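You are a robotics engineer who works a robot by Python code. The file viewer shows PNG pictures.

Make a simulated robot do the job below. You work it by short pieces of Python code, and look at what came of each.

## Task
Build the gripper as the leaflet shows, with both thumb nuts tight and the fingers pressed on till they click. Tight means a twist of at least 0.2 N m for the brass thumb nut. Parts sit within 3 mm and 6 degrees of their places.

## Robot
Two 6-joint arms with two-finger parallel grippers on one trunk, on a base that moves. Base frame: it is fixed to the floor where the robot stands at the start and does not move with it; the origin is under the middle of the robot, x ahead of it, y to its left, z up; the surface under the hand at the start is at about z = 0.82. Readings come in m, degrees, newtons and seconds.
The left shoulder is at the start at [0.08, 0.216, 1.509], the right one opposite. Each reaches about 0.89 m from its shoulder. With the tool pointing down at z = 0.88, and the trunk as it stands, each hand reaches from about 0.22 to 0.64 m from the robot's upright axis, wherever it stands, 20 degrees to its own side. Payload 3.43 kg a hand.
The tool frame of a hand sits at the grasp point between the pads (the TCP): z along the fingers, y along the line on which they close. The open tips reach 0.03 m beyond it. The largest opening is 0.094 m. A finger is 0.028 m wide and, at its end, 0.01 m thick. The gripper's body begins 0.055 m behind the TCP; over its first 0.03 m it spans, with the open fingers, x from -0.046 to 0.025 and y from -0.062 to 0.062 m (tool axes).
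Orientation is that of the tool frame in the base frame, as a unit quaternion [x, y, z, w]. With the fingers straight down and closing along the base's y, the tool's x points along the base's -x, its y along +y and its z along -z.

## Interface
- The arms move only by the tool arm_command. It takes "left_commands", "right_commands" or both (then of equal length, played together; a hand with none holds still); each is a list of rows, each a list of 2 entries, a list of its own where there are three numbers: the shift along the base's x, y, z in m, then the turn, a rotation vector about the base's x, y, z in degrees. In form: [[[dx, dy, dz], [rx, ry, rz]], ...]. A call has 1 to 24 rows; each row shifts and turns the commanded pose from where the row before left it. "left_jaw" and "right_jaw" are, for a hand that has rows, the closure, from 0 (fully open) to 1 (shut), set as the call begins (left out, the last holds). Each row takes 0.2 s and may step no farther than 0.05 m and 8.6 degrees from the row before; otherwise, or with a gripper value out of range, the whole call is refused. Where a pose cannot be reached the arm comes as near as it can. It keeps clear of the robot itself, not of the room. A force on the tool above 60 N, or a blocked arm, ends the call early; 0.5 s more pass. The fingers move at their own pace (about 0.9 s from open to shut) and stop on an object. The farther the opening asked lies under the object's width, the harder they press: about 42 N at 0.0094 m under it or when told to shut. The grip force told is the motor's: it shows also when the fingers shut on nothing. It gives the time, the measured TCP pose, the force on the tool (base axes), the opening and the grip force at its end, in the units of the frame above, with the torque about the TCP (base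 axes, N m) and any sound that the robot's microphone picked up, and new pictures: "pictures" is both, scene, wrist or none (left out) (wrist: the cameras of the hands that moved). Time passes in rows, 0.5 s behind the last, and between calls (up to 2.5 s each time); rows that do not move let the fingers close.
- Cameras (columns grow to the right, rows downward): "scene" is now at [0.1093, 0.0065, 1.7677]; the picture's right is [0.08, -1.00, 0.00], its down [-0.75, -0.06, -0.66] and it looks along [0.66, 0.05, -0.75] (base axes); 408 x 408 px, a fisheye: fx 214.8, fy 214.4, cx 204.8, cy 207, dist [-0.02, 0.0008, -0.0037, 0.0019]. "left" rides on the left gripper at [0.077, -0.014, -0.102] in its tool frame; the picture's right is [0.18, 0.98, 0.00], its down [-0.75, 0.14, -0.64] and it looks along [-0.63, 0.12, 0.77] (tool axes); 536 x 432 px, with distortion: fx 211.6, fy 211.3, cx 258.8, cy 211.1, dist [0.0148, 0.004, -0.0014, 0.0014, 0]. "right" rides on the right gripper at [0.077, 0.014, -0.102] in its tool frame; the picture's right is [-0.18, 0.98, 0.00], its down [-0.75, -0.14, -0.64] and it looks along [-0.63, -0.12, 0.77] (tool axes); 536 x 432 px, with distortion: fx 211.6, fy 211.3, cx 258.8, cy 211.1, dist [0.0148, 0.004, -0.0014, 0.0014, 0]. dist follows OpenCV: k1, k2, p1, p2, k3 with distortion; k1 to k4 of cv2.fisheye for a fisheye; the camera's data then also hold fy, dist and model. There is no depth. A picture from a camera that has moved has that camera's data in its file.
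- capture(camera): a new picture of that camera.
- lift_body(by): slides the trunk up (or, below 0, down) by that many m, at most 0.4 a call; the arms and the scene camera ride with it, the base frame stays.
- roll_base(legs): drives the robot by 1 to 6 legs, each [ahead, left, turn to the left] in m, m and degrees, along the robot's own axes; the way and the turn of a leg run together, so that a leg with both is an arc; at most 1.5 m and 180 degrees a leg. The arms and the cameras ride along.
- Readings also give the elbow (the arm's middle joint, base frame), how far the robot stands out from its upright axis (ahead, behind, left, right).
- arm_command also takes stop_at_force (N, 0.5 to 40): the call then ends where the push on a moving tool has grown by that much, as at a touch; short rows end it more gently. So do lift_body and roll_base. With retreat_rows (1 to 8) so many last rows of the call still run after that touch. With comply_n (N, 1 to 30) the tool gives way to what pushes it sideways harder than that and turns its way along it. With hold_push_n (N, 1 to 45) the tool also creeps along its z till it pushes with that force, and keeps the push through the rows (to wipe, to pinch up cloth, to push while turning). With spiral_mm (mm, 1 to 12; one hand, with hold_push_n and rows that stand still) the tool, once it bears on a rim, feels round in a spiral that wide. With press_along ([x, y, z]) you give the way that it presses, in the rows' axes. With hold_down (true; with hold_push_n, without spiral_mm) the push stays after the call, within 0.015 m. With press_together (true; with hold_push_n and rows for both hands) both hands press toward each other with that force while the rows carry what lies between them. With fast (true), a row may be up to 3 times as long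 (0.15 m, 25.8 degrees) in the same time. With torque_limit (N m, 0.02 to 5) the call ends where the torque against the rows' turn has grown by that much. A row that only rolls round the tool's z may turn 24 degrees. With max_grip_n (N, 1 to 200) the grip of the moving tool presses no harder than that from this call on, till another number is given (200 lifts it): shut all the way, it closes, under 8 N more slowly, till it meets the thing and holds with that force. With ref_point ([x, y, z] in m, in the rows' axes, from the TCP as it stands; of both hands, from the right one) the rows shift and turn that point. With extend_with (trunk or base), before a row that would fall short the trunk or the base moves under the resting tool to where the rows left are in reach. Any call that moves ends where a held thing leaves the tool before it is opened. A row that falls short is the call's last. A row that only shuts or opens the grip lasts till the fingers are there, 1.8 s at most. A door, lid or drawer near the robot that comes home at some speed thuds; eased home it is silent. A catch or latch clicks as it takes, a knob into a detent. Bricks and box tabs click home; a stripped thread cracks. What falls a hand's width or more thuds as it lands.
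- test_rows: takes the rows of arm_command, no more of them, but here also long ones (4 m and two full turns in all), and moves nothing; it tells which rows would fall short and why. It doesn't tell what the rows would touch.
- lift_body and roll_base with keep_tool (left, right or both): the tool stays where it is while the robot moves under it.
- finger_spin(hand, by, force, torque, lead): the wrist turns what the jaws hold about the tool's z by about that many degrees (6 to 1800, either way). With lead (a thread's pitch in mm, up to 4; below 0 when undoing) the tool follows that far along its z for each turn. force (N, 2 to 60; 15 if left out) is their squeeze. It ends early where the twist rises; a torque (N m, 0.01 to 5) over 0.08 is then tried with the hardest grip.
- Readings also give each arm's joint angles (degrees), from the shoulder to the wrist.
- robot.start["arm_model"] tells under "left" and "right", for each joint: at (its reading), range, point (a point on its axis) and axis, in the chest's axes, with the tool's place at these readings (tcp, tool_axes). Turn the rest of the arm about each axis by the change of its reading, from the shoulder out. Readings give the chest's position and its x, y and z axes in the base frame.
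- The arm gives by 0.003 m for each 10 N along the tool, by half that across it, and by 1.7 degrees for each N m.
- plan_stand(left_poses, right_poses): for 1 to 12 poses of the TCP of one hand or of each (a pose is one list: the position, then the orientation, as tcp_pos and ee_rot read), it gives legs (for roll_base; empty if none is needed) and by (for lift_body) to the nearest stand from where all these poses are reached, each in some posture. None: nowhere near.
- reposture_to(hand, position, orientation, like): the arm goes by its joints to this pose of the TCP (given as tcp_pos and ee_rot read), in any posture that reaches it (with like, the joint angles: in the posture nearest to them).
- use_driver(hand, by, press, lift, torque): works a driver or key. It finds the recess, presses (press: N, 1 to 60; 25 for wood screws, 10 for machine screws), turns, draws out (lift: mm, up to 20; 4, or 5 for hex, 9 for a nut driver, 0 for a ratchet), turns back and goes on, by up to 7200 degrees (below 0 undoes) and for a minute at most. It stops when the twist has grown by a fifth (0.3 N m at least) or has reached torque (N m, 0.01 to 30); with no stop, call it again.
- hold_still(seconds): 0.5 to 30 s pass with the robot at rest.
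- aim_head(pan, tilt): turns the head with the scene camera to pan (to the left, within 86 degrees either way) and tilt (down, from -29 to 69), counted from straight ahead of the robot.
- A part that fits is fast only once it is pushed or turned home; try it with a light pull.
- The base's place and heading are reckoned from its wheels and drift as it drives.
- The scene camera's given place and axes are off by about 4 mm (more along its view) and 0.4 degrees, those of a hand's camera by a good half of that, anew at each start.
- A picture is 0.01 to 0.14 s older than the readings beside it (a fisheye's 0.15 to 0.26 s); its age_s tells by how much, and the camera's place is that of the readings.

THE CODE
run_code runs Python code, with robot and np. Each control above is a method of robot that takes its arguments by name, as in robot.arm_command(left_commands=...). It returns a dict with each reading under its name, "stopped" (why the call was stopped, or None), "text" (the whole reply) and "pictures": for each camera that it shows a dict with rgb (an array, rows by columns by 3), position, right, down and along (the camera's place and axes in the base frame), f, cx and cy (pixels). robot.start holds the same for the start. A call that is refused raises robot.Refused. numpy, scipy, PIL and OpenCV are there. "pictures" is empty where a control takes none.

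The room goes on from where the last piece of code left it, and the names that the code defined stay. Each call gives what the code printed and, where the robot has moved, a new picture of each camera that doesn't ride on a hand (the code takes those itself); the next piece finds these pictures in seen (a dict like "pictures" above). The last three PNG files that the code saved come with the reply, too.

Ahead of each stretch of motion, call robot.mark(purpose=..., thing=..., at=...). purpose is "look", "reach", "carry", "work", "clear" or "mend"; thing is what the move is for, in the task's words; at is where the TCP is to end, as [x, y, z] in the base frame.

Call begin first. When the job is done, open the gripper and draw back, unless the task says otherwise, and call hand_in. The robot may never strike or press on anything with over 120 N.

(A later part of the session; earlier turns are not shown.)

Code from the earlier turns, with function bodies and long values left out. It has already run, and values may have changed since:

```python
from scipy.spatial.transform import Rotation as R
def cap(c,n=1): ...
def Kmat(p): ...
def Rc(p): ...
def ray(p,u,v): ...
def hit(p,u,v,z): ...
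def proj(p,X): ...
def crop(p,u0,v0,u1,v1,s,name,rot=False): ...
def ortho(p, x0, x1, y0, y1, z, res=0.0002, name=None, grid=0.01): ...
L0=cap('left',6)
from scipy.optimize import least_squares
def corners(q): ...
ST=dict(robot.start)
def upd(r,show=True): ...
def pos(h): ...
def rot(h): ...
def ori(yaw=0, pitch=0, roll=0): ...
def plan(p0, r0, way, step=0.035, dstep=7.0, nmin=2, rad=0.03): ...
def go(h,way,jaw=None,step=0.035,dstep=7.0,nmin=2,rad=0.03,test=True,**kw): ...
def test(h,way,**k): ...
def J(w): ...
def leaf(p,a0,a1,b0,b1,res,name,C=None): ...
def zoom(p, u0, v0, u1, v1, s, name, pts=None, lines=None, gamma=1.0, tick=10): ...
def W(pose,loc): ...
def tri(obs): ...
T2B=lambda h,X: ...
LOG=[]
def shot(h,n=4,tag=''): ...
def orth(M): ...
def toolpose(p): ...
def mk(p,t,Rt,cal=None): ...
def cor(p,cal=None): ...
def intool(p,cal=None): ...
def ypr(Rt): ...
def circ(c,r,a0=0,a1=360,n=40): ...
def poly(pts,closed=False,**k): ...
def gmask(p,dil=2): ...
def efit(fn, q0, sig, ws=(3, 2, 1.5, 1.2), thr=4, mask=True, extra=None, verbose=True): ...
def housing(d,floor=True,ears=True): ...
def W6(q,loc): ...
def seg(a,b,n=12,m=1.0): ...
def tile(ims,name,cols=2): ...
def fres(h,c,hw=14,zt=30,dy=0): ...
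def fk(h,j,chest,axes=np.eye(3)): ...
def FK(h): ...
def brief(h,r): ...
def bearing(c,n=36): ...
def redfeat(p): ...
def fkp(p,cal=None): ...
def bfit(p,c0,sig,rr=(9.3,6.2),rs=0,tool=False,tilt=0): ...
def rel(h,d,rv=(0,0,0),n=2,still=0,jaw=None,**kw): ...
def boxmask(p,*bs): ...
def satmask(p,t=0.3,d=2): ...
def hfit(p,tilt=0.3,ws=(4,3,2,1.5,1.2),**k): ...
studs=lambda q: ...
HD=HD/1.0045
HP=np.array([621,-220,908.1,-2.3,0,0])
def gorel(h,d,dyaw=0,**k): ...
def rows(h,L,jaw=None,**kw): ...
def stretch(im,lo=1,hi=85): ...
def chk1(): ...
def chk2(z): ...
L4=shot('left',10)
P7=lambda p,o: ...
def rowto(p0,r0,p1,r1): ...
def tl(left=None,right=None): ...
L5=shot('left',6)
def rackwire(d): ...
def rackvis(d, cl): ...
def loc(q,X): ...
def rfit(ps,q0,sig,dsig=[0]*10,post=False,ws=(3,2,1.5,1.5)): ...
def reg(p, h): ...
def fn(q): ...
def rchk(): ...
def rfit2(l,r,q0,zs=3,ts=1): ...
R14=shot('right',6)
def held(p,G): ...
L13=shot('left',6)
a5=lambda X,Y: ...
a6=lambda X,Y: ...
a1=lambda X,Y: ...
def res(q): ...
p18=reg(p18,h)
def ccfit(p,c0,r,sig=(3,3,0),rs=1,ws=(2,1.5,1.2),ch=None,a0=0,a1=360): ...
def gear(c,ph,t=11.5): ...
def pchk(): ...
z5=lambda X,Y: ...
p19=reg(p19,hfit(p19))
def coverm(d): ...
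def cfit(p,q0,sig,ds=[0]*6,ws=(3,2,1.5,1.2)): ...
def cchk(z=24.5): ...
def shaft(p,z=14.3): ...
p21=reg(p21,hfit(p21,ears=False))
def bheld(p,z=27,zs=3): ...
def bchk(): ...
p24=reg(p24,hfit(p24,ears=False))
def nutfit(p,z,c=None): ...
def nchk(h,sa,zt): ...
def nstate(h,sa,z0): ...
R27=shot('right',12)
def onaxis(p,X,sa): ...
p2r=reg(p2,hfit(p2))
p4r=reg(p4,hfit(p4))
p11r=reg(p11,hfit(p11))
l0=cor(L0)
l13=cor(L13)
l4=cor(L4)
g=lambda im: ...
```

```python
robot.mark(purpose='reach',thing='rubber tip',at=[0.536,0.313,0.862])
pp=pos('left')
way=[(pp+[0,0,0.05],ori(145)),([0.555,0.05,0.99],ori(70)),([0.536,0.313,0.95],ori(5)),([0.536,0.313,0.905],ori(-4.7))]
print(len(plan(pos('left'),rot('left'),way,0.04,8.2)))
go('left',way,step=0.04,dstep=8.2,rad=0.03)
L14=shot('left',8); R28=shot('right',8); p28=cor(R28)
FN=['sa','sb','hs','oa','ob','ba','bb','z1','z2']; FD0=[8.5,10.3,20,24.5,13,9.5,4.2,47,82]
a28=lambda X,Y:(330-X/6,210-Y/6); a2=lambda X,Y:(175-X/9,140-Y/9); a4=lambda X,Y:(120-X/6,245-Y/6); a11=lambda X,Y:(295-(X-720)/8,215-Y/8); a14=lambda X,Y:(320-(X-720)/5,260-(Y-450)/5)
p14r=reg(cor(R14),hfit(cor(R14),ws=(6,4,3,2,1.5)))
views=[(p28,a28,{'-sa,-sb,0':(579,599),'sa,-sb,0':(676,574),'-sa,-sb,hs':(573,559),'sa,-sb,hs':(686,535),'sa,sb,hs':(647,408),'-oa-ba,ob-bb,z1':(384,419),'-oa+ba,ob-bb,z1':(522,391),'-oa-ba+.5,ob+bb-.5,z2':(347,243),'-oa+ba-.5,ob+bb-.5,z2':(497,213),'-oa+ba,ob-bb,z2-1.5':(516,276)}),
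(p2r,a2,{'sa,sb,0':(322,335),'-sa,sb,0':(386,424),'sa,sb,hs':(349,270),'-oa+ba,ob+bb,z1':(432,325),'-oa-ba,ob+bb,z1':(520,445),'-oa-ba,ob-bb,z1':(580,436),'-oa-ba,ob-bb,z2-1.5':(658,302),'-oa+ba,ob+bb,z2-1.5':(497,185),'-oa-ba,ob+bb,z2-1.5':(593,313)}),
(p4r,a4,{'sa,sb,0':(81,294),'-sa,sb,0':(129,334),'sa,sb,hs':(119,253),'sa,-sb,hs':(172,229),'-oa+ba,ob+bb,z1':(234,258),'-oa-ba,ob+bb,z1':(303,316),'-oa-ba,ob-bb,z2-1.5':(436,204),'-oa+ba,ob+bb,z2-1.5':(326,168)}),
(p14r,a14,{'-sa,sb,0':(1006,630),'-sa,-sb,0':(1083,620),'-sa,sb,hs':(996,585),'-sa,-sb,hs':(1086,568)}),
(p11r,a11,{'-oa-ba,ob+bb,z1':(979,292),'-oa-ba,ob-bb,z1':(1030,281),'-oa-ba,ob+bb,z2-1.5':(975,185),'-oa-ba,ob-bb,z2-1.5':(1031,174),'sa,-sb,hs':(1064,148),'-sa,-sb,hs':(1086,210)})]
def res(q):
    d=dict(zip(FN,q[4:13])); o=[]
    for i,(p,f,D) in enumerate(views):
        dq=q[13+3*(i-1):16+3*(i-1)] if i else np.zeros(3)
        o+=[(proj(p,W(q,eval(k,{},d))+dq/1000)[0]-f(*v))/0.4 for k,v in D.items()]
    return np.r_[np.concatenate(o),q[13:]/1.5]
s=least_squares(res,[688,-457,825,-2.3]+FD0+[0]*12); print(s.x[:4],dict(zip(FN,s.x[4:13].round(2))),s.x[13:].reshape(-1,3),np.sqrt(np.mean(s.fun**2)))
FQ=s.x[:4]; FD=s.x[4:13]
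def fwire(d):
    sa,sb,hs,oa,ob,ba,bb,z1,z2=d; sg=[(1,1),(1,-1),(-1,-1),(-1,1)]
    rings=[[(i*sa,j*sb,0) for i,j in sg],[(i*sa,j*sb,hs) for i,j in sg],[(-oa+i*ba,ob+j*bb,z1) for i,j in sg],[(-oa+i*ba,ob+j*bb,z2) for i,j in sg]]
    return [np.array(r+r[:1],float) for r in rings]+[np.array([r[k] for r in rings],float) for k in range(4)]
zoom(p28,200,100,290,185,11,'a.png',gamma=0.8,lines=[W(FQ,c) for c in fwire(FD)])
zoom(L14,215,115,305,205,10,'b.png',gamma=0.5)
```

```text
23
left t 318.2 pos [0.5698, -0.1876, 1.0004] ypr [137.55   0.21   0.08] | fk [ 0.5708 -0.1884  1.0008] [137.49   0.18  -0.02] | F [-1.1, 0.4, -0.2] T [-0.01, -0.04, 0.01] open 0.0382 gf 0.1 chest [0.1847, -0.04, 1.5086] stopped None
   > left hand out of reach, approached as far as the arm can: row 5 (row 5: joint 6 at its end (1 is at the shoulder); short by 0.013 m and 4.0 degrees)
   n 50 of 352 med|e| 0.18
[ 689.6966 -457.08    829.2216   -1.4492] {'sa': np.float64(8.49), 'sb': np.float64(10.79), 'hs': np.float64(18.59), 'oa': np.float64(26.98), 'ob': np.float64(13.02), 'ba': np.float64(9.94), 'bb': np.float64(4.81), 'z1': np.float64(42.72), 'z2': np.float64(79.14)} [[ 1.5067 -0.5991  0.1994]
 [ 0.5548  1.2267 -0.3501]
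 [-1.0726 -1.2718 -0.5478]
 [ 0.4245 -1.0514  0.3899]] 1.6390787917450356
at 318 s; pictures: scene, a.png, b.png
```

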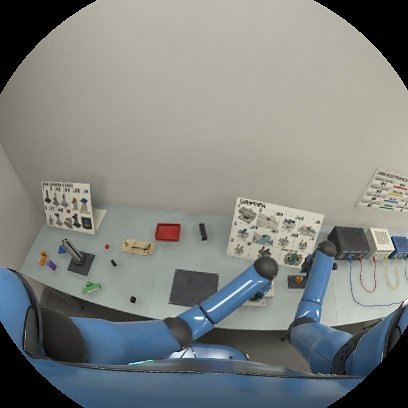

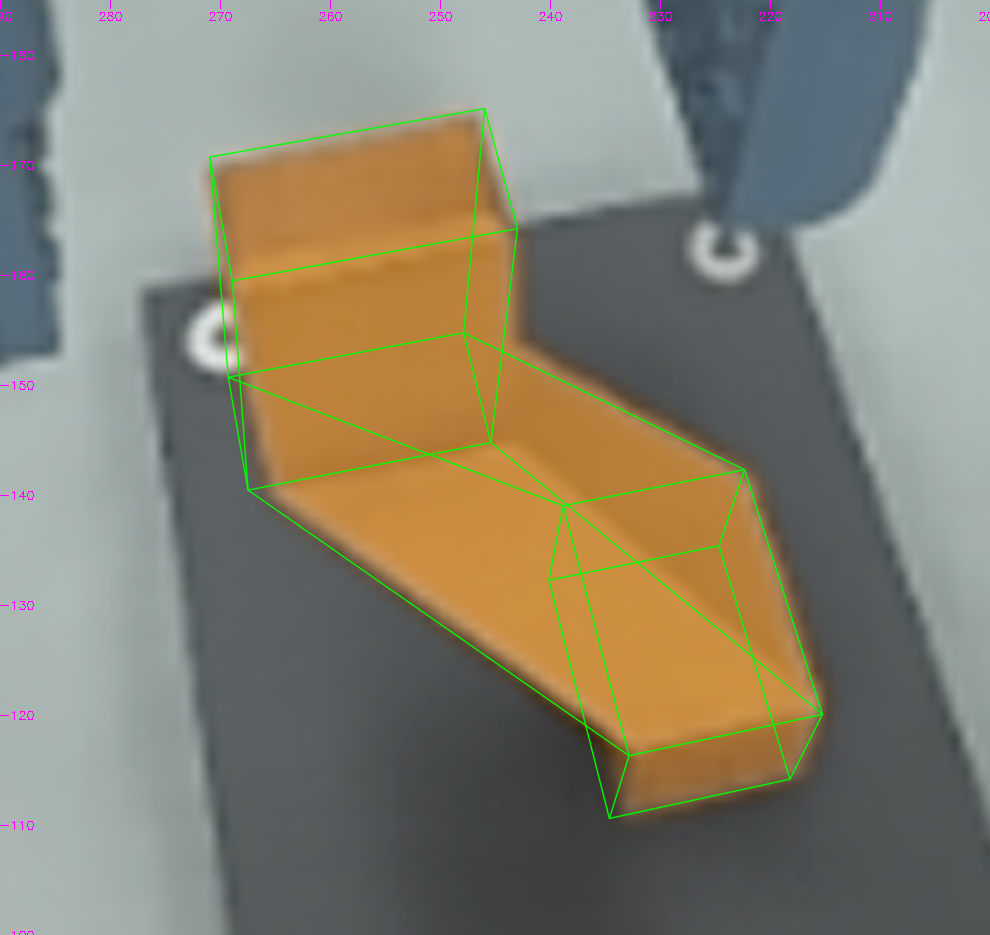

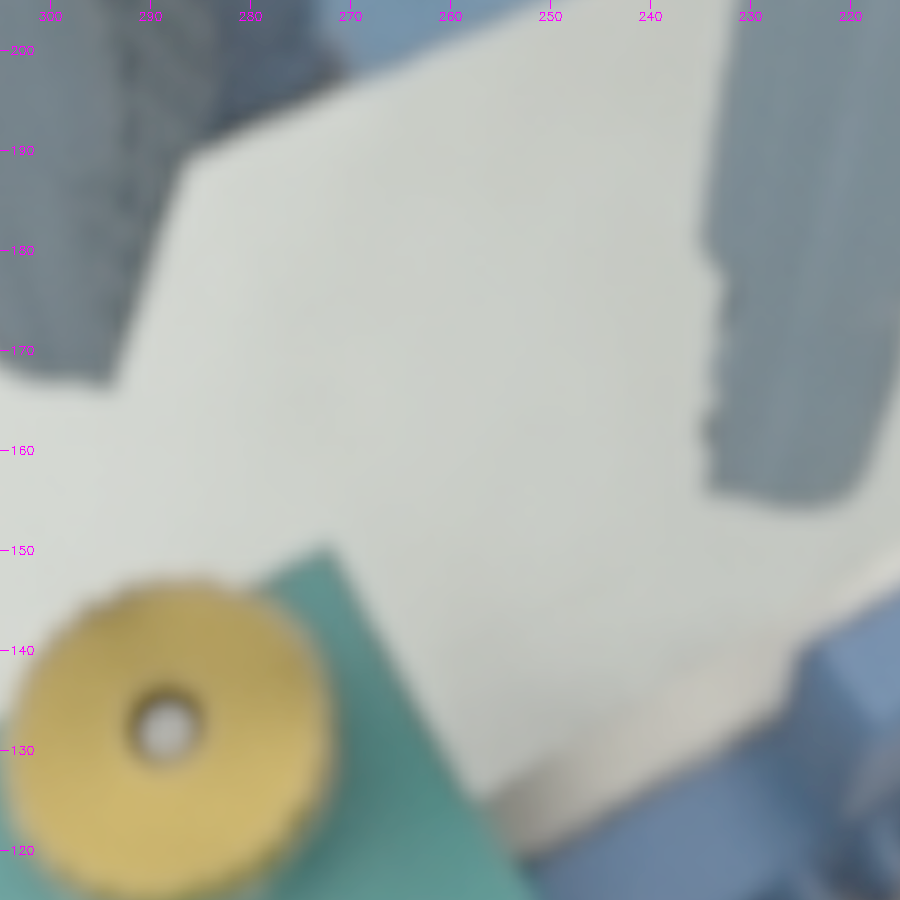

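```python
print(ST['left_joint angles'])
way=[([0.555,0.05,0.99],ori(-120)),([0.536,0.313,0.95],ori(-14)),([0.536,0.313,0.905],ori(-4.7))]
tl(left=way)
print(len(plan(pos('left'),rot('left'),way,0.04,11)))
go('left',way,step=0.04,dstep=11,rad=0.03,fast=True)
L14=shot('left',8); l14=cor(L14)
zoom(L14,215,115,305,205,10,'b.png',gamma=0.5)
```

```text
[-49.9, 19.8, 0.0, 81.4, 0.0, -101.4, -172.6]
every row is in reach
--
22
left t 323.1 pos [0.5374, 0.3121, 0.9052] ypr [-4.59 -0.33 -0.36] | fk [0.5373 0.3115 0.9051] [-4.51 -0.24 -0.37] | F [-0.4, -0.2, -0.9] T [-0.01, -0.02, 0.01] open 0.0382 gf 0.2 chest [0.1838, -0.0404, 1.5082] stopped None
at 323 s; pictures: scene, b.png
```

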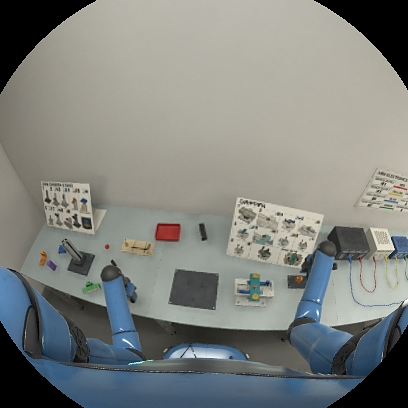

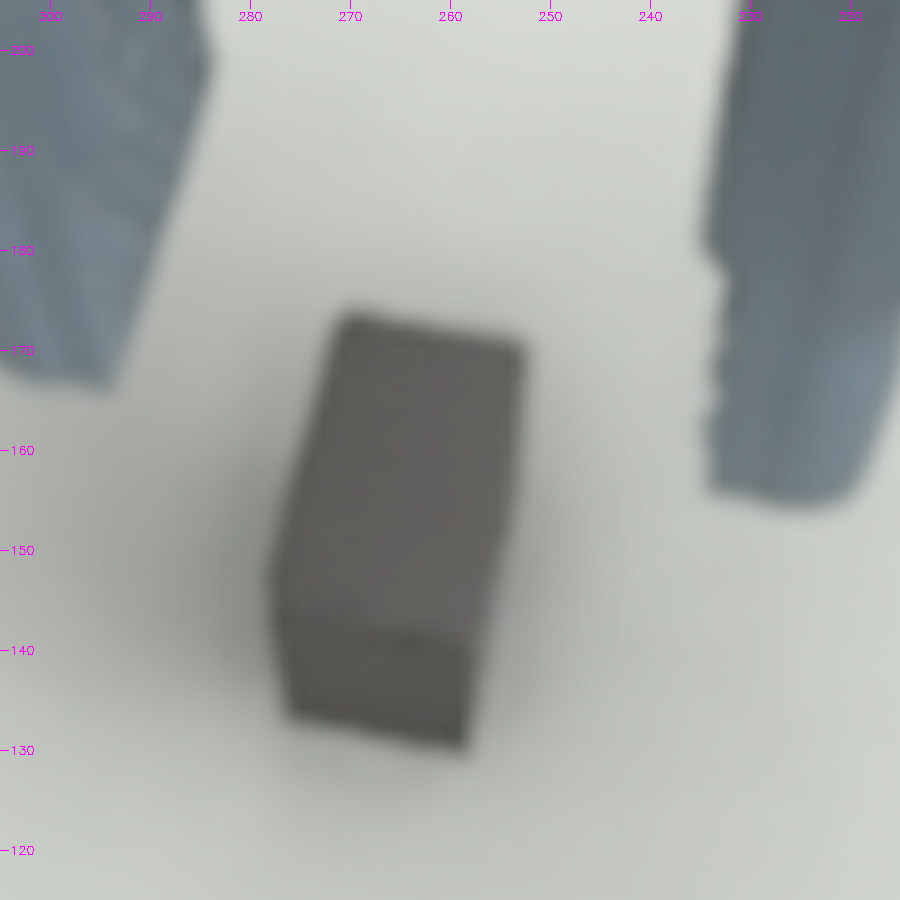

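```python
from scipy.spatial import ConvexHull
SG=[(1,1),(1,-1),(-1,-1),(-1,1)]
def frings(d):
    sa,sb,hs,oa,ob,ba,bb,z1,z2=d
    return np.array([[(i*sa,j*sb,0) for i,j in SG],[(i*sa,j*sb,hs) for i,j in SG],[(-oa+i*ba,ob+j*bb,z1) for i,j in SG],[(-oa+i*ba,ob+j*bb,z2-2) for i,j in SG],[(-oa+i*(ba-1),ob+j*(bb-1),z2) for i,j in SG]],float)
def redges(rg):
    E=[(rg[i,k],rg[i,(k+1)%4]) for i in range(len(rg)) for k in range(4)]+[(rg[i,k],rg[i+1,k]) for i in range(len(rg)-1) for k in range(4)]
    return [seg(a,b,n=10,m=1.5) for a,b in E]
def blocked(rg,X,cl,eps=0.05):
    out=np.zeros(len(X),bool)
    for i in range(len(rg)-1):
        eq=ConvexHull(rg[i:i+2].reshape(-1,3)).equations; f0=X@eq[:,:3].T+eq[:,3]+eps; df=(cl-X)@eq[:,:3].T
        with np.errstate(all='ignore'): t=-f0/df
        lo=np.where(df<0,t,-1e9).max(1); hi=np.where(df>0,t,1e9).min(1); out|=(np.maximum(lo,0)<hi)
    return out
def visidx(rg,cl,sil=False):
    o=[]
    for k,e in enumerate(redges(rg)):
        if np.linalg.norm(e[0]-e[-1])<3: continue
        v=~blocked(rg,e,cl)
        if sil: v&=~blocked(rg,e+(e-cl)*2,cl)
        if v.sum()>=3: o.append((k,v))
    return o
def res(q):
    d=dict(zip(FN,q[6:15])); o=[]
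    for i,(p,f,D) in enumerate(views):
        dq=q[15+3*(i-1):18+3*(i-1)] if i else np.zeros(3)
        o+=[(proj(p,W6(q,eval(k,{},d))+dq/1000)[0]-f(*v))/0.4 for k,v in D.items()]
    return np.r_[np.concatenate(o),q[15:]/1.5]
s=least_squares(res,[688,-457,825,-2.3,0,0]+FD0+[0]*12); print(s.x[:6],dict(zip(FN,s.x[6:15].round(2).tolist())),np.sqrt(np.mean(s.fun**2)))
vp=[v[0] for v in views]; vp[3]=boxmask(vp[3],(0,243,536,432))
vi=[visidx(frings(s.x[6:15]),loc(s.x,p['position'])) for p in vp]
def fn(q):
    E=redges(frings(q[6:15])); return [(p,[W6(q,E[k][v])+(q[15+3*(i-1):18+3*(i-1)]/1000 if i else 0) for k,v in vi[i]]) for i,p in enumerate(vp)]
q=efit(fn,s.x,[3,3,3,2,2,2]+[1.5]*9+[1.5]*12,ws=(1.5,1.2,1,1),mask=False); print(q[:6],dict(zip(FN,q[6:15].round(2).tolist())),efit.sd[:15])
FQ=q[:6]; FD=q[6:15]; F_=fn(q)
tile([zoom(p28,205,105,285,180,9,None,lines=F_[0][1]),zoom(p2r,95,85,145,125,14,None,lines=F_[1][1]),zoom(p4r,40,180,115,230,9,None,lines=F_[2][1]),zoom(p11r,240,170,280,210,14,None,lines=F_[4][1])],'a.png')
```

```text
[ 690.5215 -457.4328  828.5044   -2.1666   -3.7635   -0.9151] {'sa': 8.53, 'sb': 10.62, 'hs': 19.53, 'oa': 23.56, 'ob': 11.73, 'ba': 10.01, 'bb': 4.61, 'z1': 44.57, 'z2': 82.36} 0.9316202260175108
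   n 165 of 183 med|e| 0.1
   n 156 of 198 med|e| 0.1
   n 172 of 212 med|e| 0.19
   n 79 of 192 med|e| 0.11
   n 136 of 164 med|e| 0.15
[ 691.2849 -457.263   827.207    -2.3896   -3.6878    0.0547] {'sa': 8.33, 'sb': 10.2, 'hs': 20.44, 'oa': 23.81, 'ob': 12.82, 'ba': 10.11, 'bb': 4.99, 'z1': 45.44, 'z2': 83.47} [0.1712 0.2056 0.7339 0.2492 0.1506 0.1409 0.064  0.0857 0.263  0.1948 0.19   0.0435 0.0436 0.2819 0.3294]
at 323 s; pictures: a.png
```

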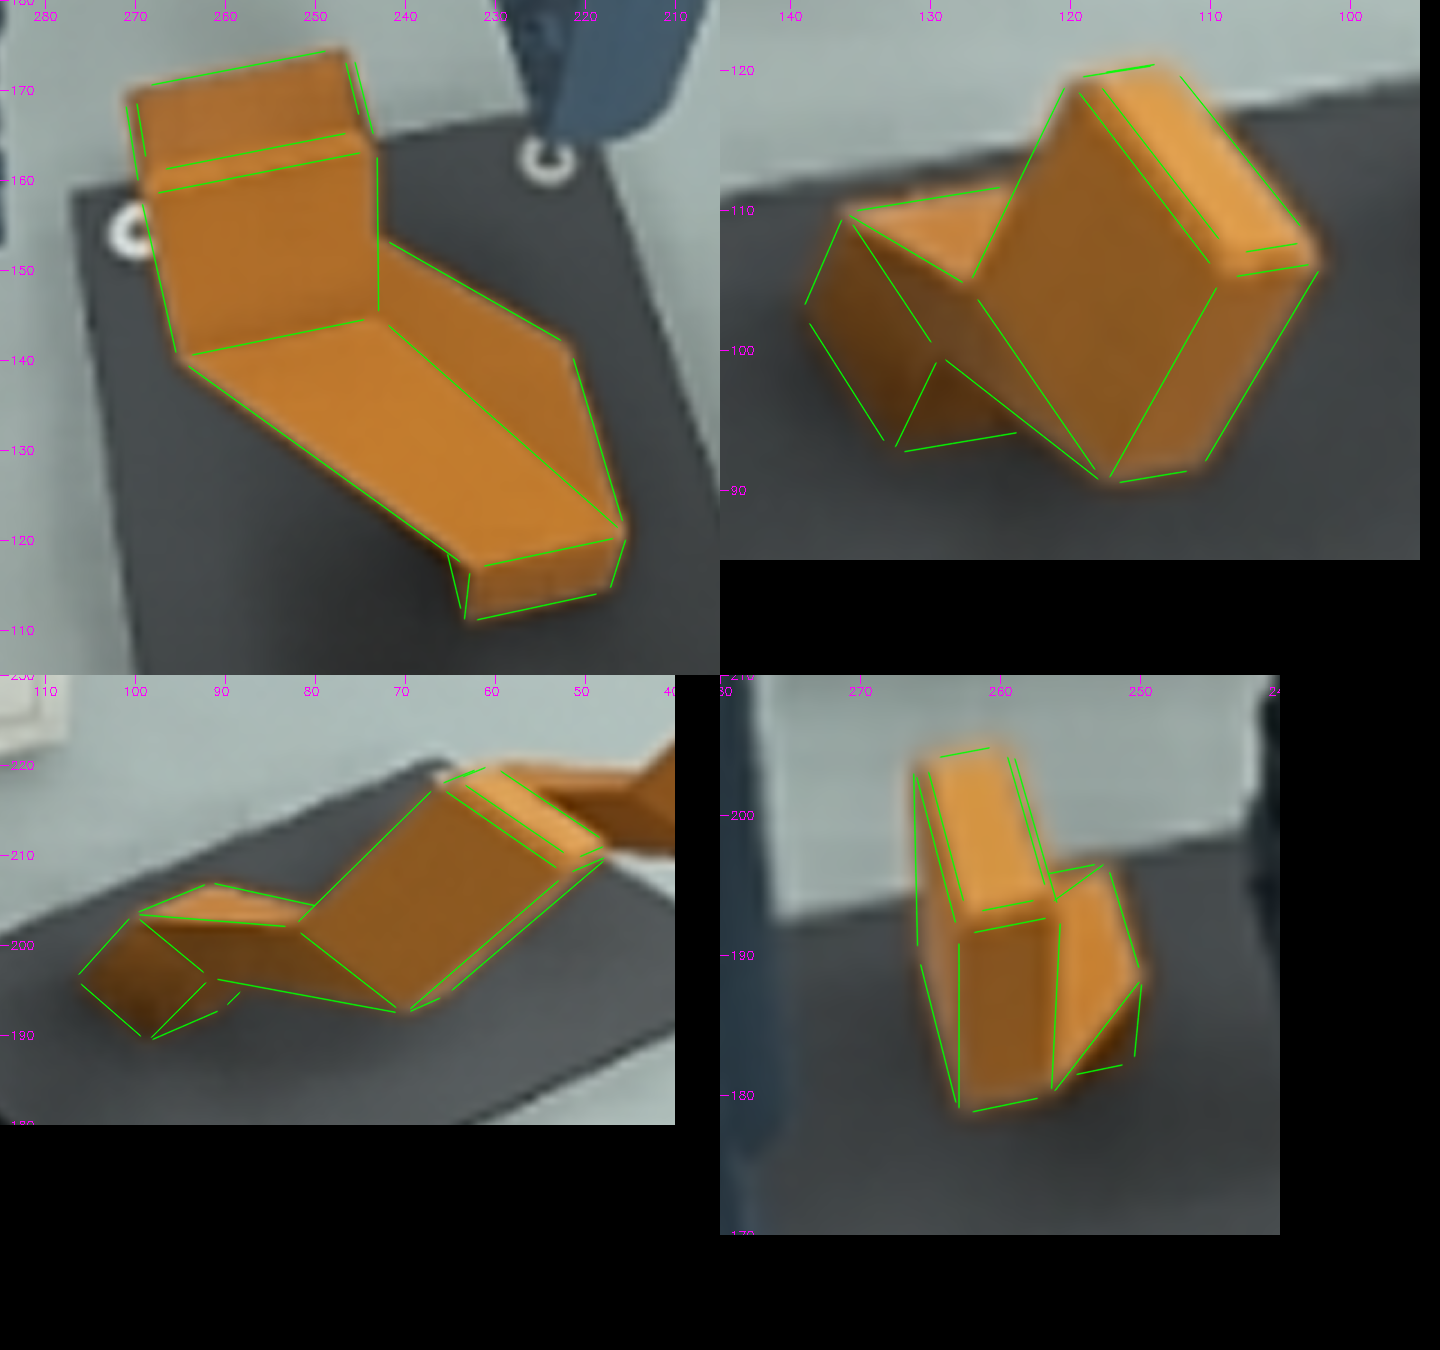

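```python
FD=np.array([8.3,10.2,20.4,23.9,12.8,10.05,5.0,45.4,83.5])
def ffit(p,q0,sig=(3,3,3,2,3,3),ds=[0]*9,ws=(3,2,1.5,1.2,1)):
    vi=visidx(frings(FD),loc(np.array(q0,float),p['position']))
    def fn(q):
        E=redges(frings(q[6:15])); return [(p,[W6(q,E[k][v]) for k,v in vi])]
    q=efit(fn,np.r_[q0,FD],list(sig)+list(ds),ws=ws); return q,fn(q)[0][1]
def toG(p,q): return (p['Rt'].T@(q[:3]/1000-p['t']),p['Rt'].T@R.from_euler('ZYX',q[3:6],degrees=True).as_matrix())
robot.mark(purpose='reach',thing='finger',at=[0.6675,-0.4435,0.9075])
d=np.array([667.5,-443.5,907.5])-p28['t']*1000; print(d)
go('right',[(pos('right')+d/1000,ori(87.6))],step=0.014)
rows('right',[[0,0,0]],jaw=1.0,max_grip_n=200)
if ST['right_opening']>0.022: rows('right',[[0,0,0]])
R29=shot('right',6); p29=cor(R29); q,ls=ffit(p29,np.r_[p29['t'][:2]*1000+[23.3,-13.8],826.6,-2.4,0,0]); print(q[:6],p29['t'],ypr(p29['Rt'])); GF=toG(p29,q); print(GF[0])
zoom(p29,195,120,295,210,10,'a.png',gamma=0.7,lines=ls)
```

```text
[  5.2007   0.9057 -45.4504]
right t 324.4 pos [0.6688, -0.4426, 0.9063] ypr [87.73  0.08  0.08] | fk [ 0.6697 -0.443   0.9068] [87.88  0.05  0.1 ] | F [0.0, 0.4, 0.7] T [0.01, -0.02, -0.01] open 0.0393 gf 0.0 chest [0.1838, -0.0404, 1.5082] stopped None
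right t 325.2 pos [0.6689, -0.4418, 0.9071] ypr [87.73  0.08  0.08] | fk [ 0.6691 -0.4427  0.9073] [87.88  0.04  0.09] | F [-0.7, 0.6, -0.3] T [-0.02, 0.03, -0.01] open 0.0191 gf 41.6 chest [0.1835, -0.0403, 1.5082] stopped None
   > left_mean force: [0.1, 0.23, 0.22]
   > right_mean force: [-0.25, 0.01, -0.06]
   n 120 of 205 med|e| 0.11
[ 690.8546 -455.9646  824.6275   -2.5636   -0.5731   -0.3733] [ 0.6673 -0.4425  0.9059] [87.8133  0.17    0.104 ]
[ 0.0128 -0.0242  0.0812]
at 325 s; pictures: scene, a.png
```

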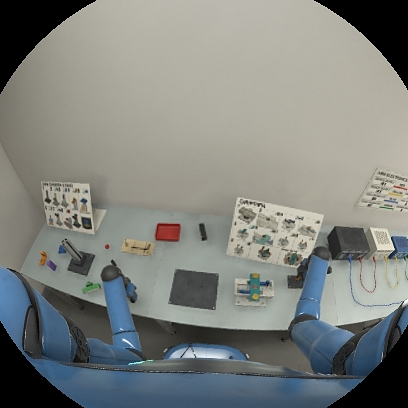

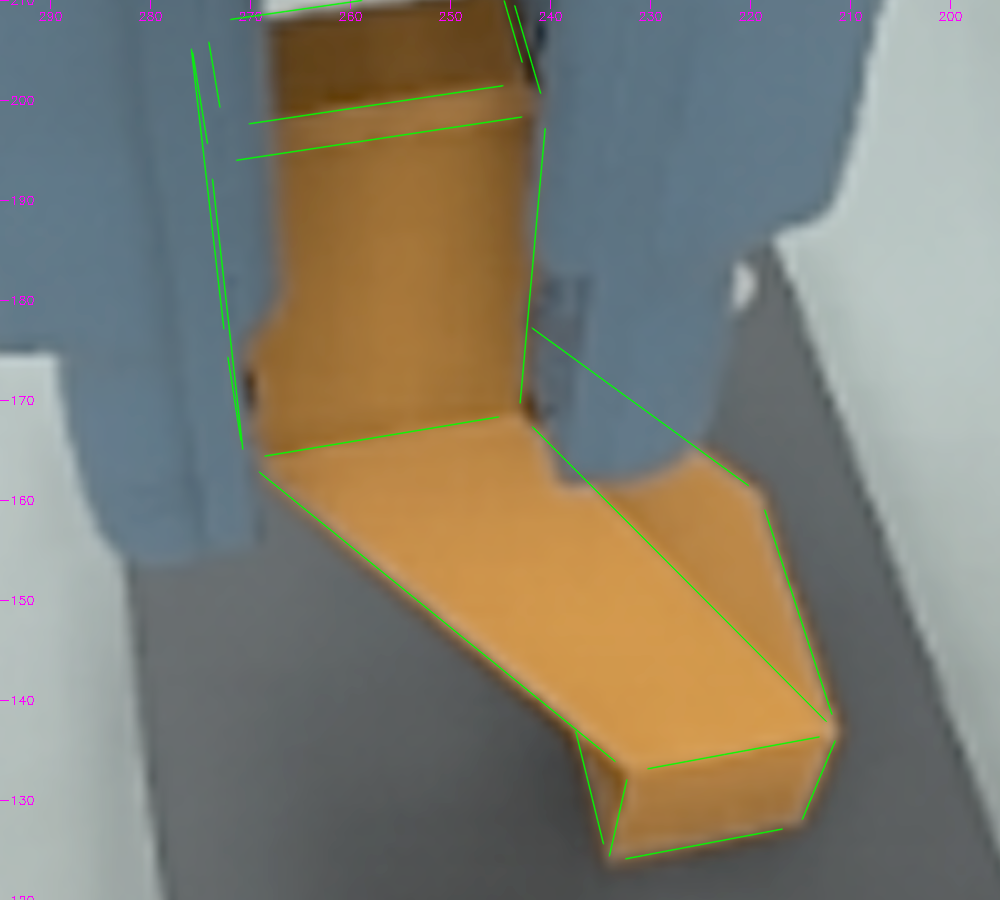

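```python
tg=W6(HP,(-0.4,42.2,0))[0]+[0.0005,0.001,0]
robot.mark(purpose='carry',thing='finger',at=[tg[0],tg[1],0.987])
pp=pos('right')
way=[([pp[0],pp[1],0.97],ori(80)),([0.655,-0.36,1.025],ori(30)),([0.635,-0.25,1.025],ori(-45)),([tg[0],tg[1],1.025],ori(-90)),([tg[0],tg[1],1.014],ori(-92.3))]
tl(right=way)
r=rows('right',[[0,0,4]]*7,stop_at_force=10)
if not r['stopped']:
    t=robot.test_rows(right_commands=plan(pos('right'),rot('right'),way,0.035,8.4))['text'] if len(plan(pos('right'),rot('right'),way,0.035,8.4))<=24 else 'long'
    print(t)
    go('right',way,dstep=8.4 if t!='long' else 9.5,rad=0.02,**({'fast':True} if t=='long' else {}))
    p=cor(shot('right',6)); h=hfit(p,ears=False); print(h); p=reg(p,h)
    q=held(p,GF); print('socket',loc(HP,q[:3]/1000),q[3:])
    zoom(p,170,60,350,210,7,'a.png',gamma=0.8,lines=[W6(q,c) for c in fwire(FD)]+[W6(HP,c) for c in housing(HD)])
```

```text
every row is in reach
--
right t 327.1 pos [0.6677, -0.4435, 0.9335] ypr [87.73  0.08  0.08] | fk [ 0.6687 -0.4433  0.9349] [87.78  0.04  0.1 ] | F [0.4, -0.5, -0.1] T [-0.01, 0.0, 0.04] open 0.0191 gf 42.3 chest [0.1838, -0.0403, 1.5082] stopped None
every row is in reach
right t 332.1 pos [0.6246, -0.1772, 1.0141] ypr [-92.51  -0.08  -0.08] | fk [ 0.6241 -0.1768  1.0153] [-92.45  -0.19  -0.05] | F [-0.1, 0.2, -0.6] T [-0.04, 0.01, 0.03] open 0.0191 gf 41.8 chest [0.1837, -0.0404, 1.5082] stopped None
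   n 89 of 280 med|e| 0.15
[ 620.3595 -219.9021  908.4979   -2.4202    0.2038    0.0147]
socket [-22.6158  54.9857  25.9471] [177.2593  -0.6475  -0.6912]
at 332 s; pictures: scene, a.png
```

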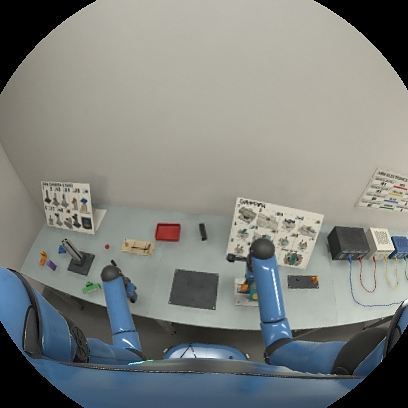

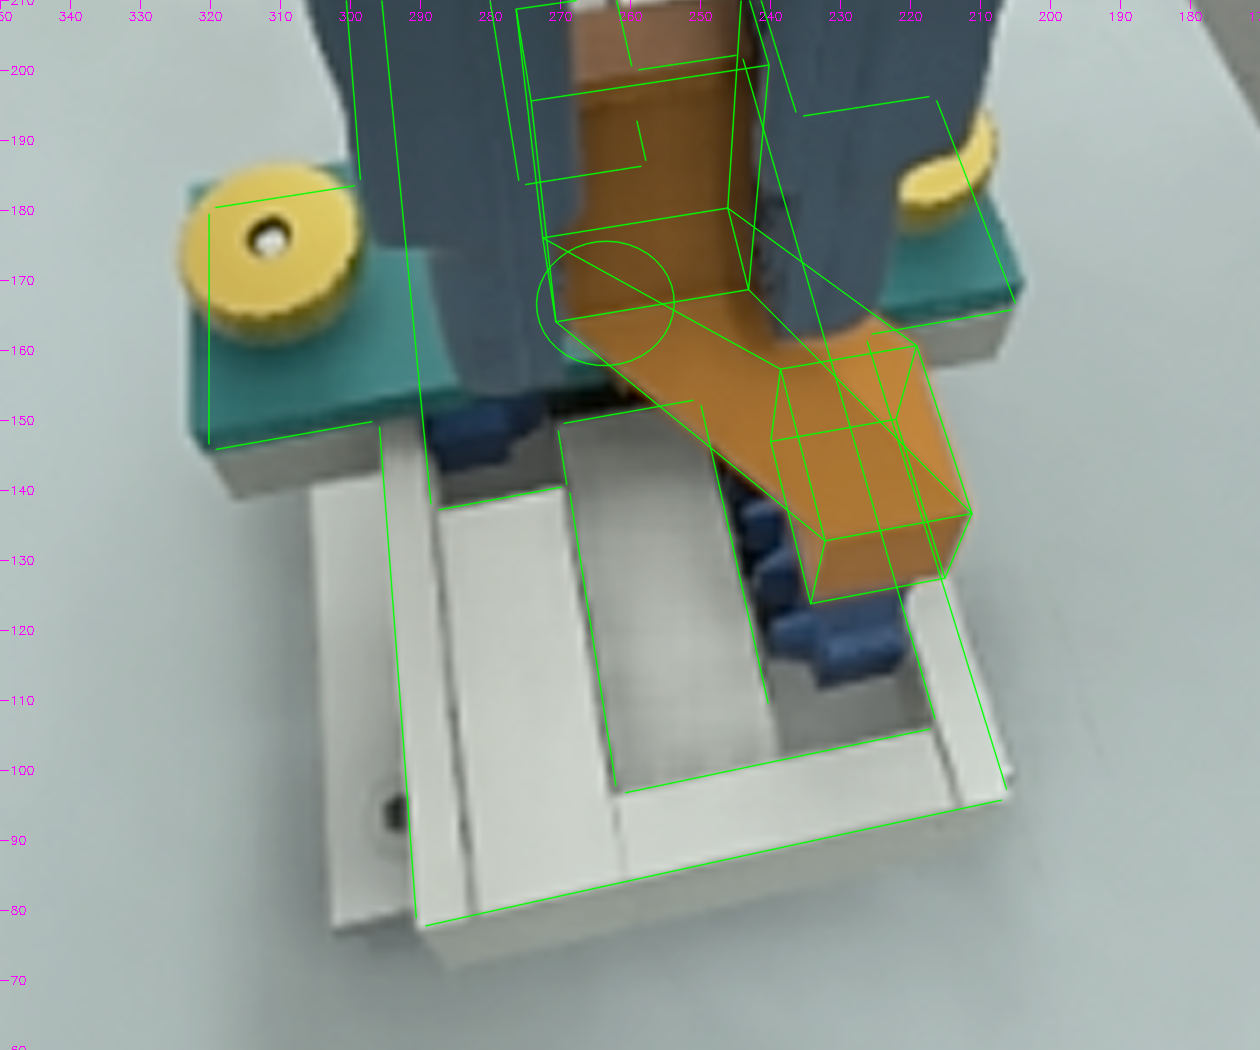

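```python
pcur=p
q,ls=ffit(p,held(p,GF),ws=(1.5,1.2,1)); print('socket',loc(HP,q[:3]/1000),q[3:6],toG(p,q)[0])
def prings(d):
    a,b,H,c,ch=d
    return np.array([[(i*a,j*b,0) for i,j in SG],[(i*a,j*b,H-ch) for i,j in SG],[(i*(a-c),j*(b-c),H) for i,j in SG]],float)
regs=[p19,p21,p24,reg(cor(R27),hfit(cor(R27),ears=False))]
extra=[x for x in LOG if x['h']=='right' and abs(x['tcp'][0]-0.67)<0.004 and abs(x['tcp'][1]+0.22)<0.004][:2]
regs+=[reg(cor(x),hfit(cor(x),ears=False)) for x in extra]+[p18]
PD0=[5,7.1,20,1,2]
def ppose(q,i): return np.r_[W6(HP,(q[2*i],q[2*i+1],-2.8))[0]*1000,HP[3],0,0]
q0=np.r_[-24.5,55,24.5,-55.3,PD0]
VI=[[[(k,v) for k,v in visidx(prings(PD0),loc(ppose(q0,i),r_['position'])) if k>=4] for i in (0,1)] for r_ in regs]
def fn(q):
    E=redges(prings(q[4:])); return [(r_,[W6(ppose(q,i),E[k][v]) for i in (0,1) for k,v in VI[j][i]]) for j,r_ in enumerate(regs)]
PQ=efit(fn,q0,[2,2,2,2,1,1,2,0.5,0.5],ws=(2,1.5,1.2,1),thr=3); print(PQ,efit.sd)
F_=fn(PQ)
tile([zoom(p18,310,90,360,135,12,None,lines=F_[6][1],gamma=0.7),zoom(p18,180,175,230,220,12,None,lines=F_[6][1],gamma=0.7),zoom(regs[3],250,45,300,100,11,None,lines=F_[3][1],gamma=0.7),zoom(regs[3],335,190,385,235,12,None,lines=F_[3][1],gamma=0.7)],'a.png')
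```

```text
n 104 of 205 med|e| 0.12
socket [-22.568   54.8549  25.5569] [177.6029  -0.5067  -0.9613] [ 0.0127 -0.0242  0.0816]
   n 98 of 280 med|e| 0.19
   n 133 of 280 med|e| 0.12
   n 135 of 280 med|e| 0.17
   n 51 of 210 med|e| 0.18
   n 63 of 210 med|e| 0.12
   n 56 of 210 med|e| 0.21
   n 65 of 200 med|e| 0.19
   n 134 of 220 med|e| 0.19
   n 136 of 213 med|e| 0.21
   n 123 of 200 med|e| 0.28
[-24.4606  54.5542  23.8541 -55.9527   5.009    7.7889  23.7703   1.0552   2.5958] [0.0168 0.0261 0.0329 0.0408 0.0201 0.0272 0.0619 0.0235 0.0865]
at 332 s; pictures: a.png
```

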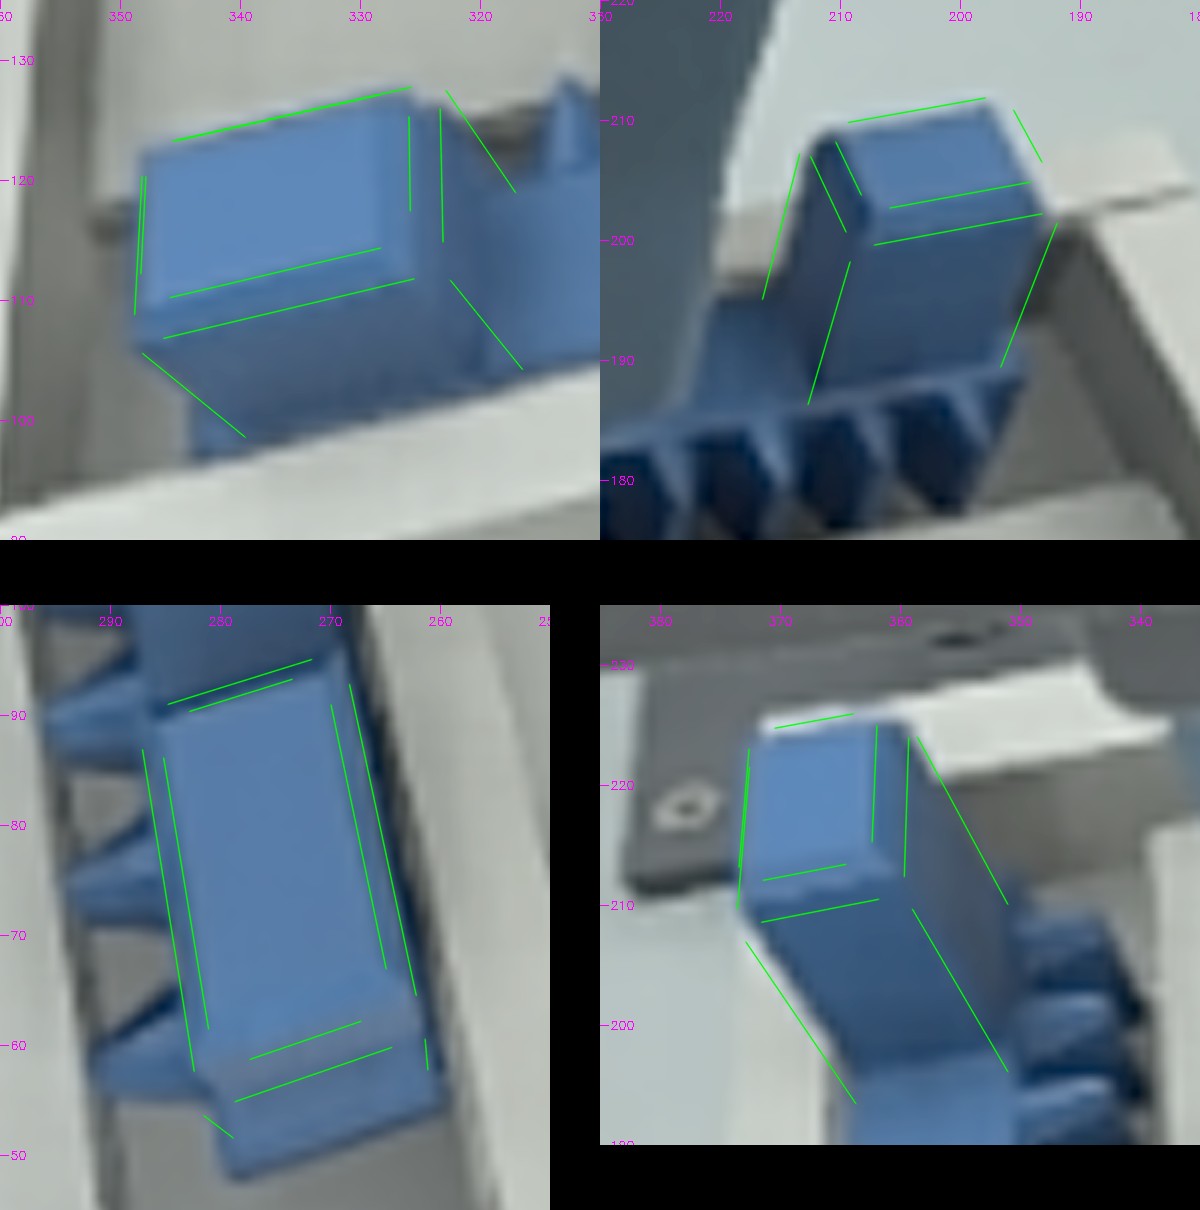

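```python
a,e=tri([(p18,337.1,119.8),(regs[3],367.25,219.1)]); print(loc(HP,a),e); b,e=tri([(p18,202.2,207.1),(regs[3],275.1,77.0)]); print(loc(HP,b),e)
a=loc(HP,a); b=loc(HP,b)
def ppose(q,i): return np.r_[W6(HP,(q[2*i],q[2*i+1],0))[0]*1000,HP[3],0,0]
q0=np.r_[a[:2],b[:2],5,7,(a[2]+b[2])/2,1,2]
PQ=efit(fn,q0,[2,2,2,2,.3,.3,2,0.3,0.3],ws=(1.2,1,1),thr=3); print(PQ,efit.sd)
F_=fn(PQ)
E=redges(prings(PQ[4:]))
tile([zoom(p18,310,90,360,135,12,None,lines=F_[6][1],gamma=0.7),zoom(p18,180,175,230,220,12,None,lines=F_[6][1],gamma=0.7),zoom(regs[3],250,45,300,100,11,None,lines=F_[3][1],gamma=0.7),zoom(regs[3],335,190,385,235,12,None,lines=F_[3][1],gamma=0.7),zoom(regs[4],155,120,205,165,12,None,lines=F_[4][1],gamma=0.7),zoom(pcur,205,105,255,150,12,None,lines=[W6(ppose(PQ,0),e) for e in E],gamma=0.7)],'a.png',3)
```

```text
[-24.1057  54.4765  21.1   ] [[-0.3, -0.2], [-0.1, 0.2]]
[ 23.958  -55.7835  20.5   ] [[-0.0, -0.0], [-0.0, 0.1]]
   n 65 of 210 med|e| 0.19
   n 70 of 210 med|e| 0.19
   n 64 of 210 med|e| 0.26
   n 84 of 200 med|e| 0.15
   n 150 of 220 med|e| 0.16
   n 152 of 213 med|e| 0.16
   n 137 of 200 med|e| 0.26
[-24.4595  55.4349  23.8734 -55.1476   5.0366   6.9648  20.9621   1.1022   2.5944] [0.0158 0.0235 0.031  0.0311 0.0176 0.0181 0.0568 0.0195 0.0672]
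at 332 s; pictures: a.png
```

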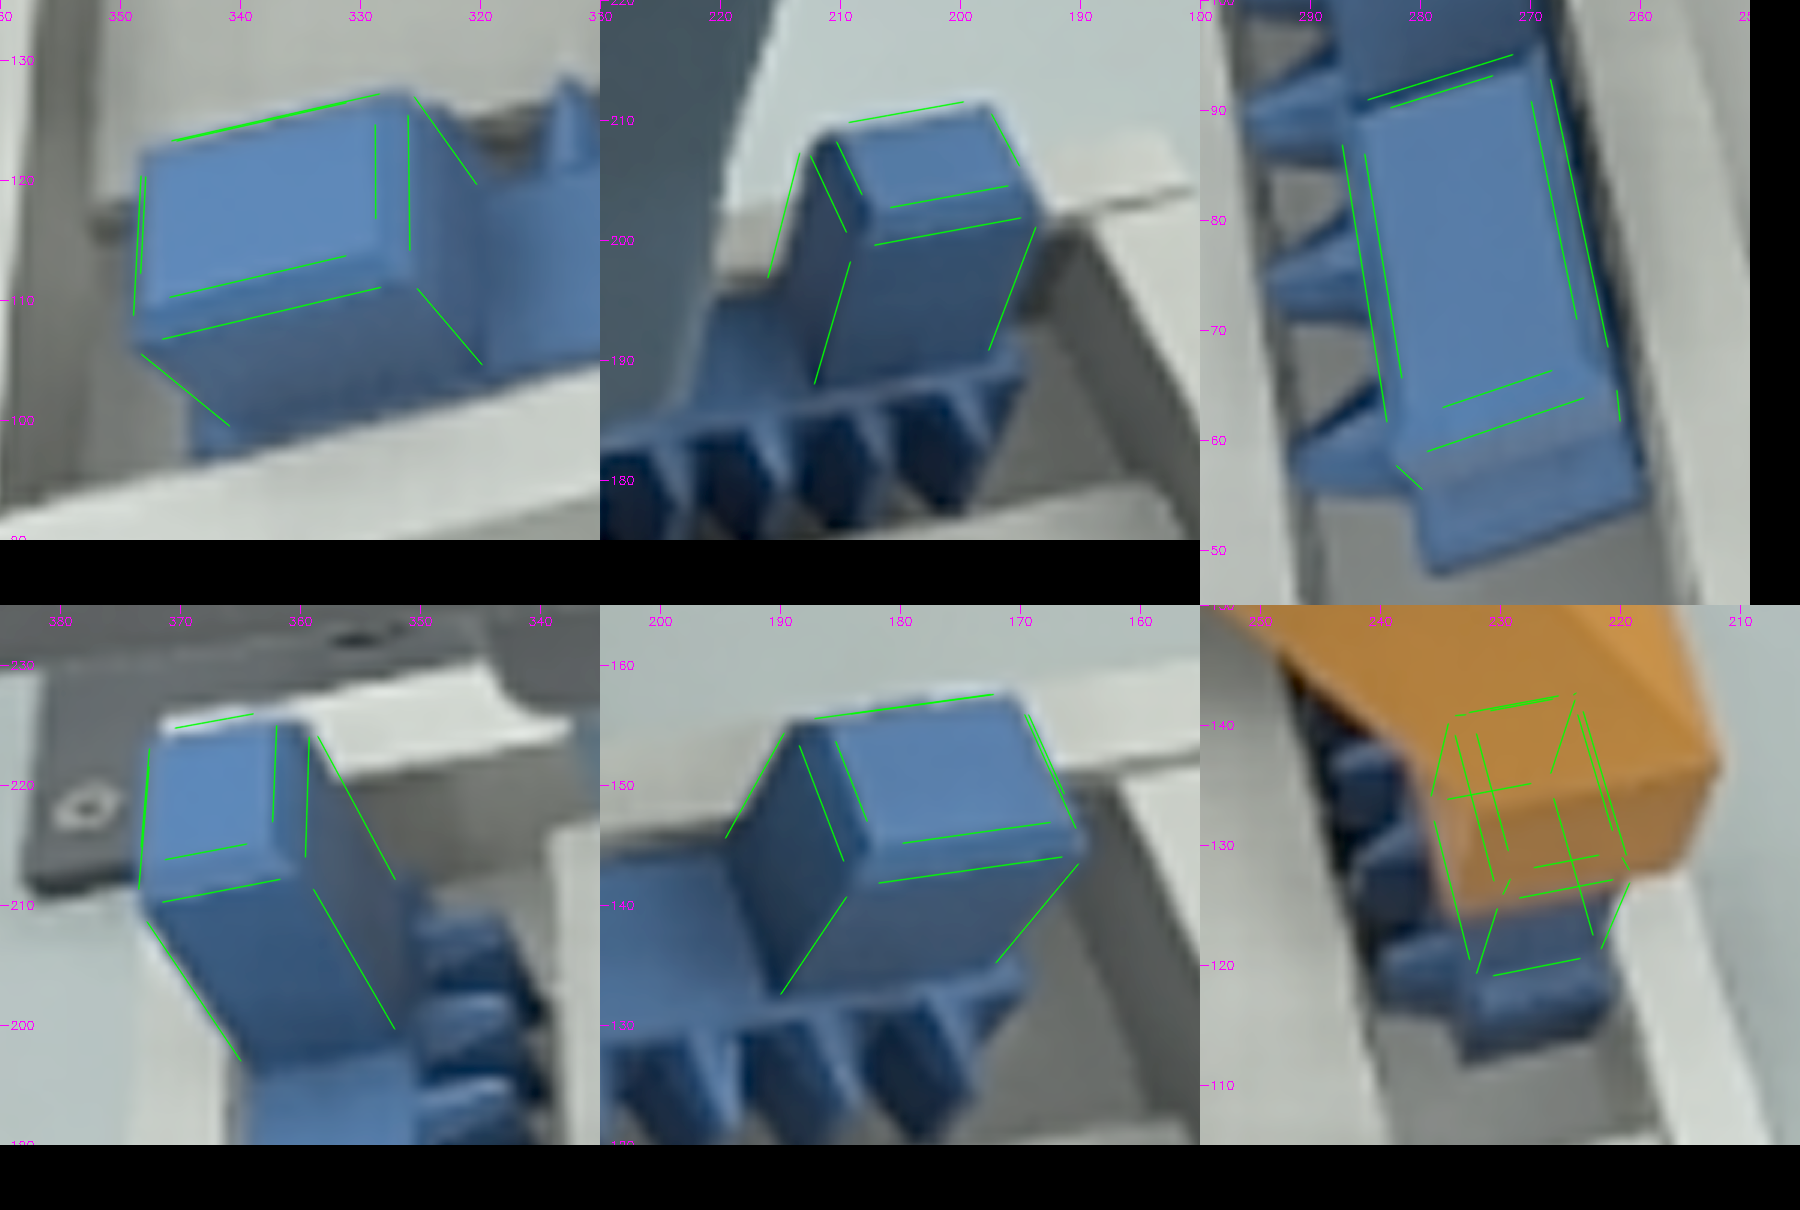

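```python
def align(h,p,G,target,yaw,n=3,tilt=True,**kw):
    q=held(p,G); Rn=R.from_euler('ZYX',q[3:6],degrees=True); Rd=R.from_euler('ZYX',[yaw,0,0] if tilt else [yaw,q[4],q[5]],degrees=True); dR=Rd*Rn.inv()
    tn=W6(HP,target)[0]-dR.apply(p['Rt']@G[0]); d=(tn-p['t'])*1000; rv=np.degrees(dR.as_rotvec()); print('move',d,rv)
    return rel(h,d,rv,n=n,**kw)
q1=held(pcur,GF); qm=(q1+q[:6])/2; qm[4]*=0.6; qm[5]*=0.7; GF=toG(pcur,qm)
align('right',pcur,GF,(-24.3,55.2,22.5),177.7)
def fchk(G):
    p=cor(shot('right',6)); p=reg(p,hfit(p,ears=False)); q=held(p,G); print('socket',loc(HP,q[:3]/1000),q[3:],'tcp',loc(HP,p['t']))
    q2,ls=ffit(p,q,ws=(2,1.5,1.2,1)); print('refit',loc(HP,q2[:3]/1000),q2[3:6])
    zoom(p,185,90,305,210,8,'a.png',gamma=0.7); return p
p=fchk(GF)
```

```text
move [-2.0891  1.3016 -2.9813] [-0.5925 -0.3214  0.2706]
right t 333.0 pos [0.6218, -0.1764, 1.0109] ypr [-92.43   0.16   0.33] | fk [ 0.6212 -0.1762  1.012 ] [-92.45   0.29   0.38] | F [0.6, 0.2, 0.0] T [-0.01, -0.06, -0.03] open 0.0191 gf 41.9 chest [0.1837, -0.0403, 1.5082] stopped None
   n 90 of 280 med|e| 0.19
socket [-24.5726  54.7648  22.0361] [177.5593   0.2391  -0.1623] tcp [ -1.2144  42.4257 103.7403]
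   n 97 of 205 med|e| 0.14
refit [-24.5572  54.6491  21.6201] [177.7577   0.1548  -0.6169]
at 333 s; pictures: scene, a.png
```

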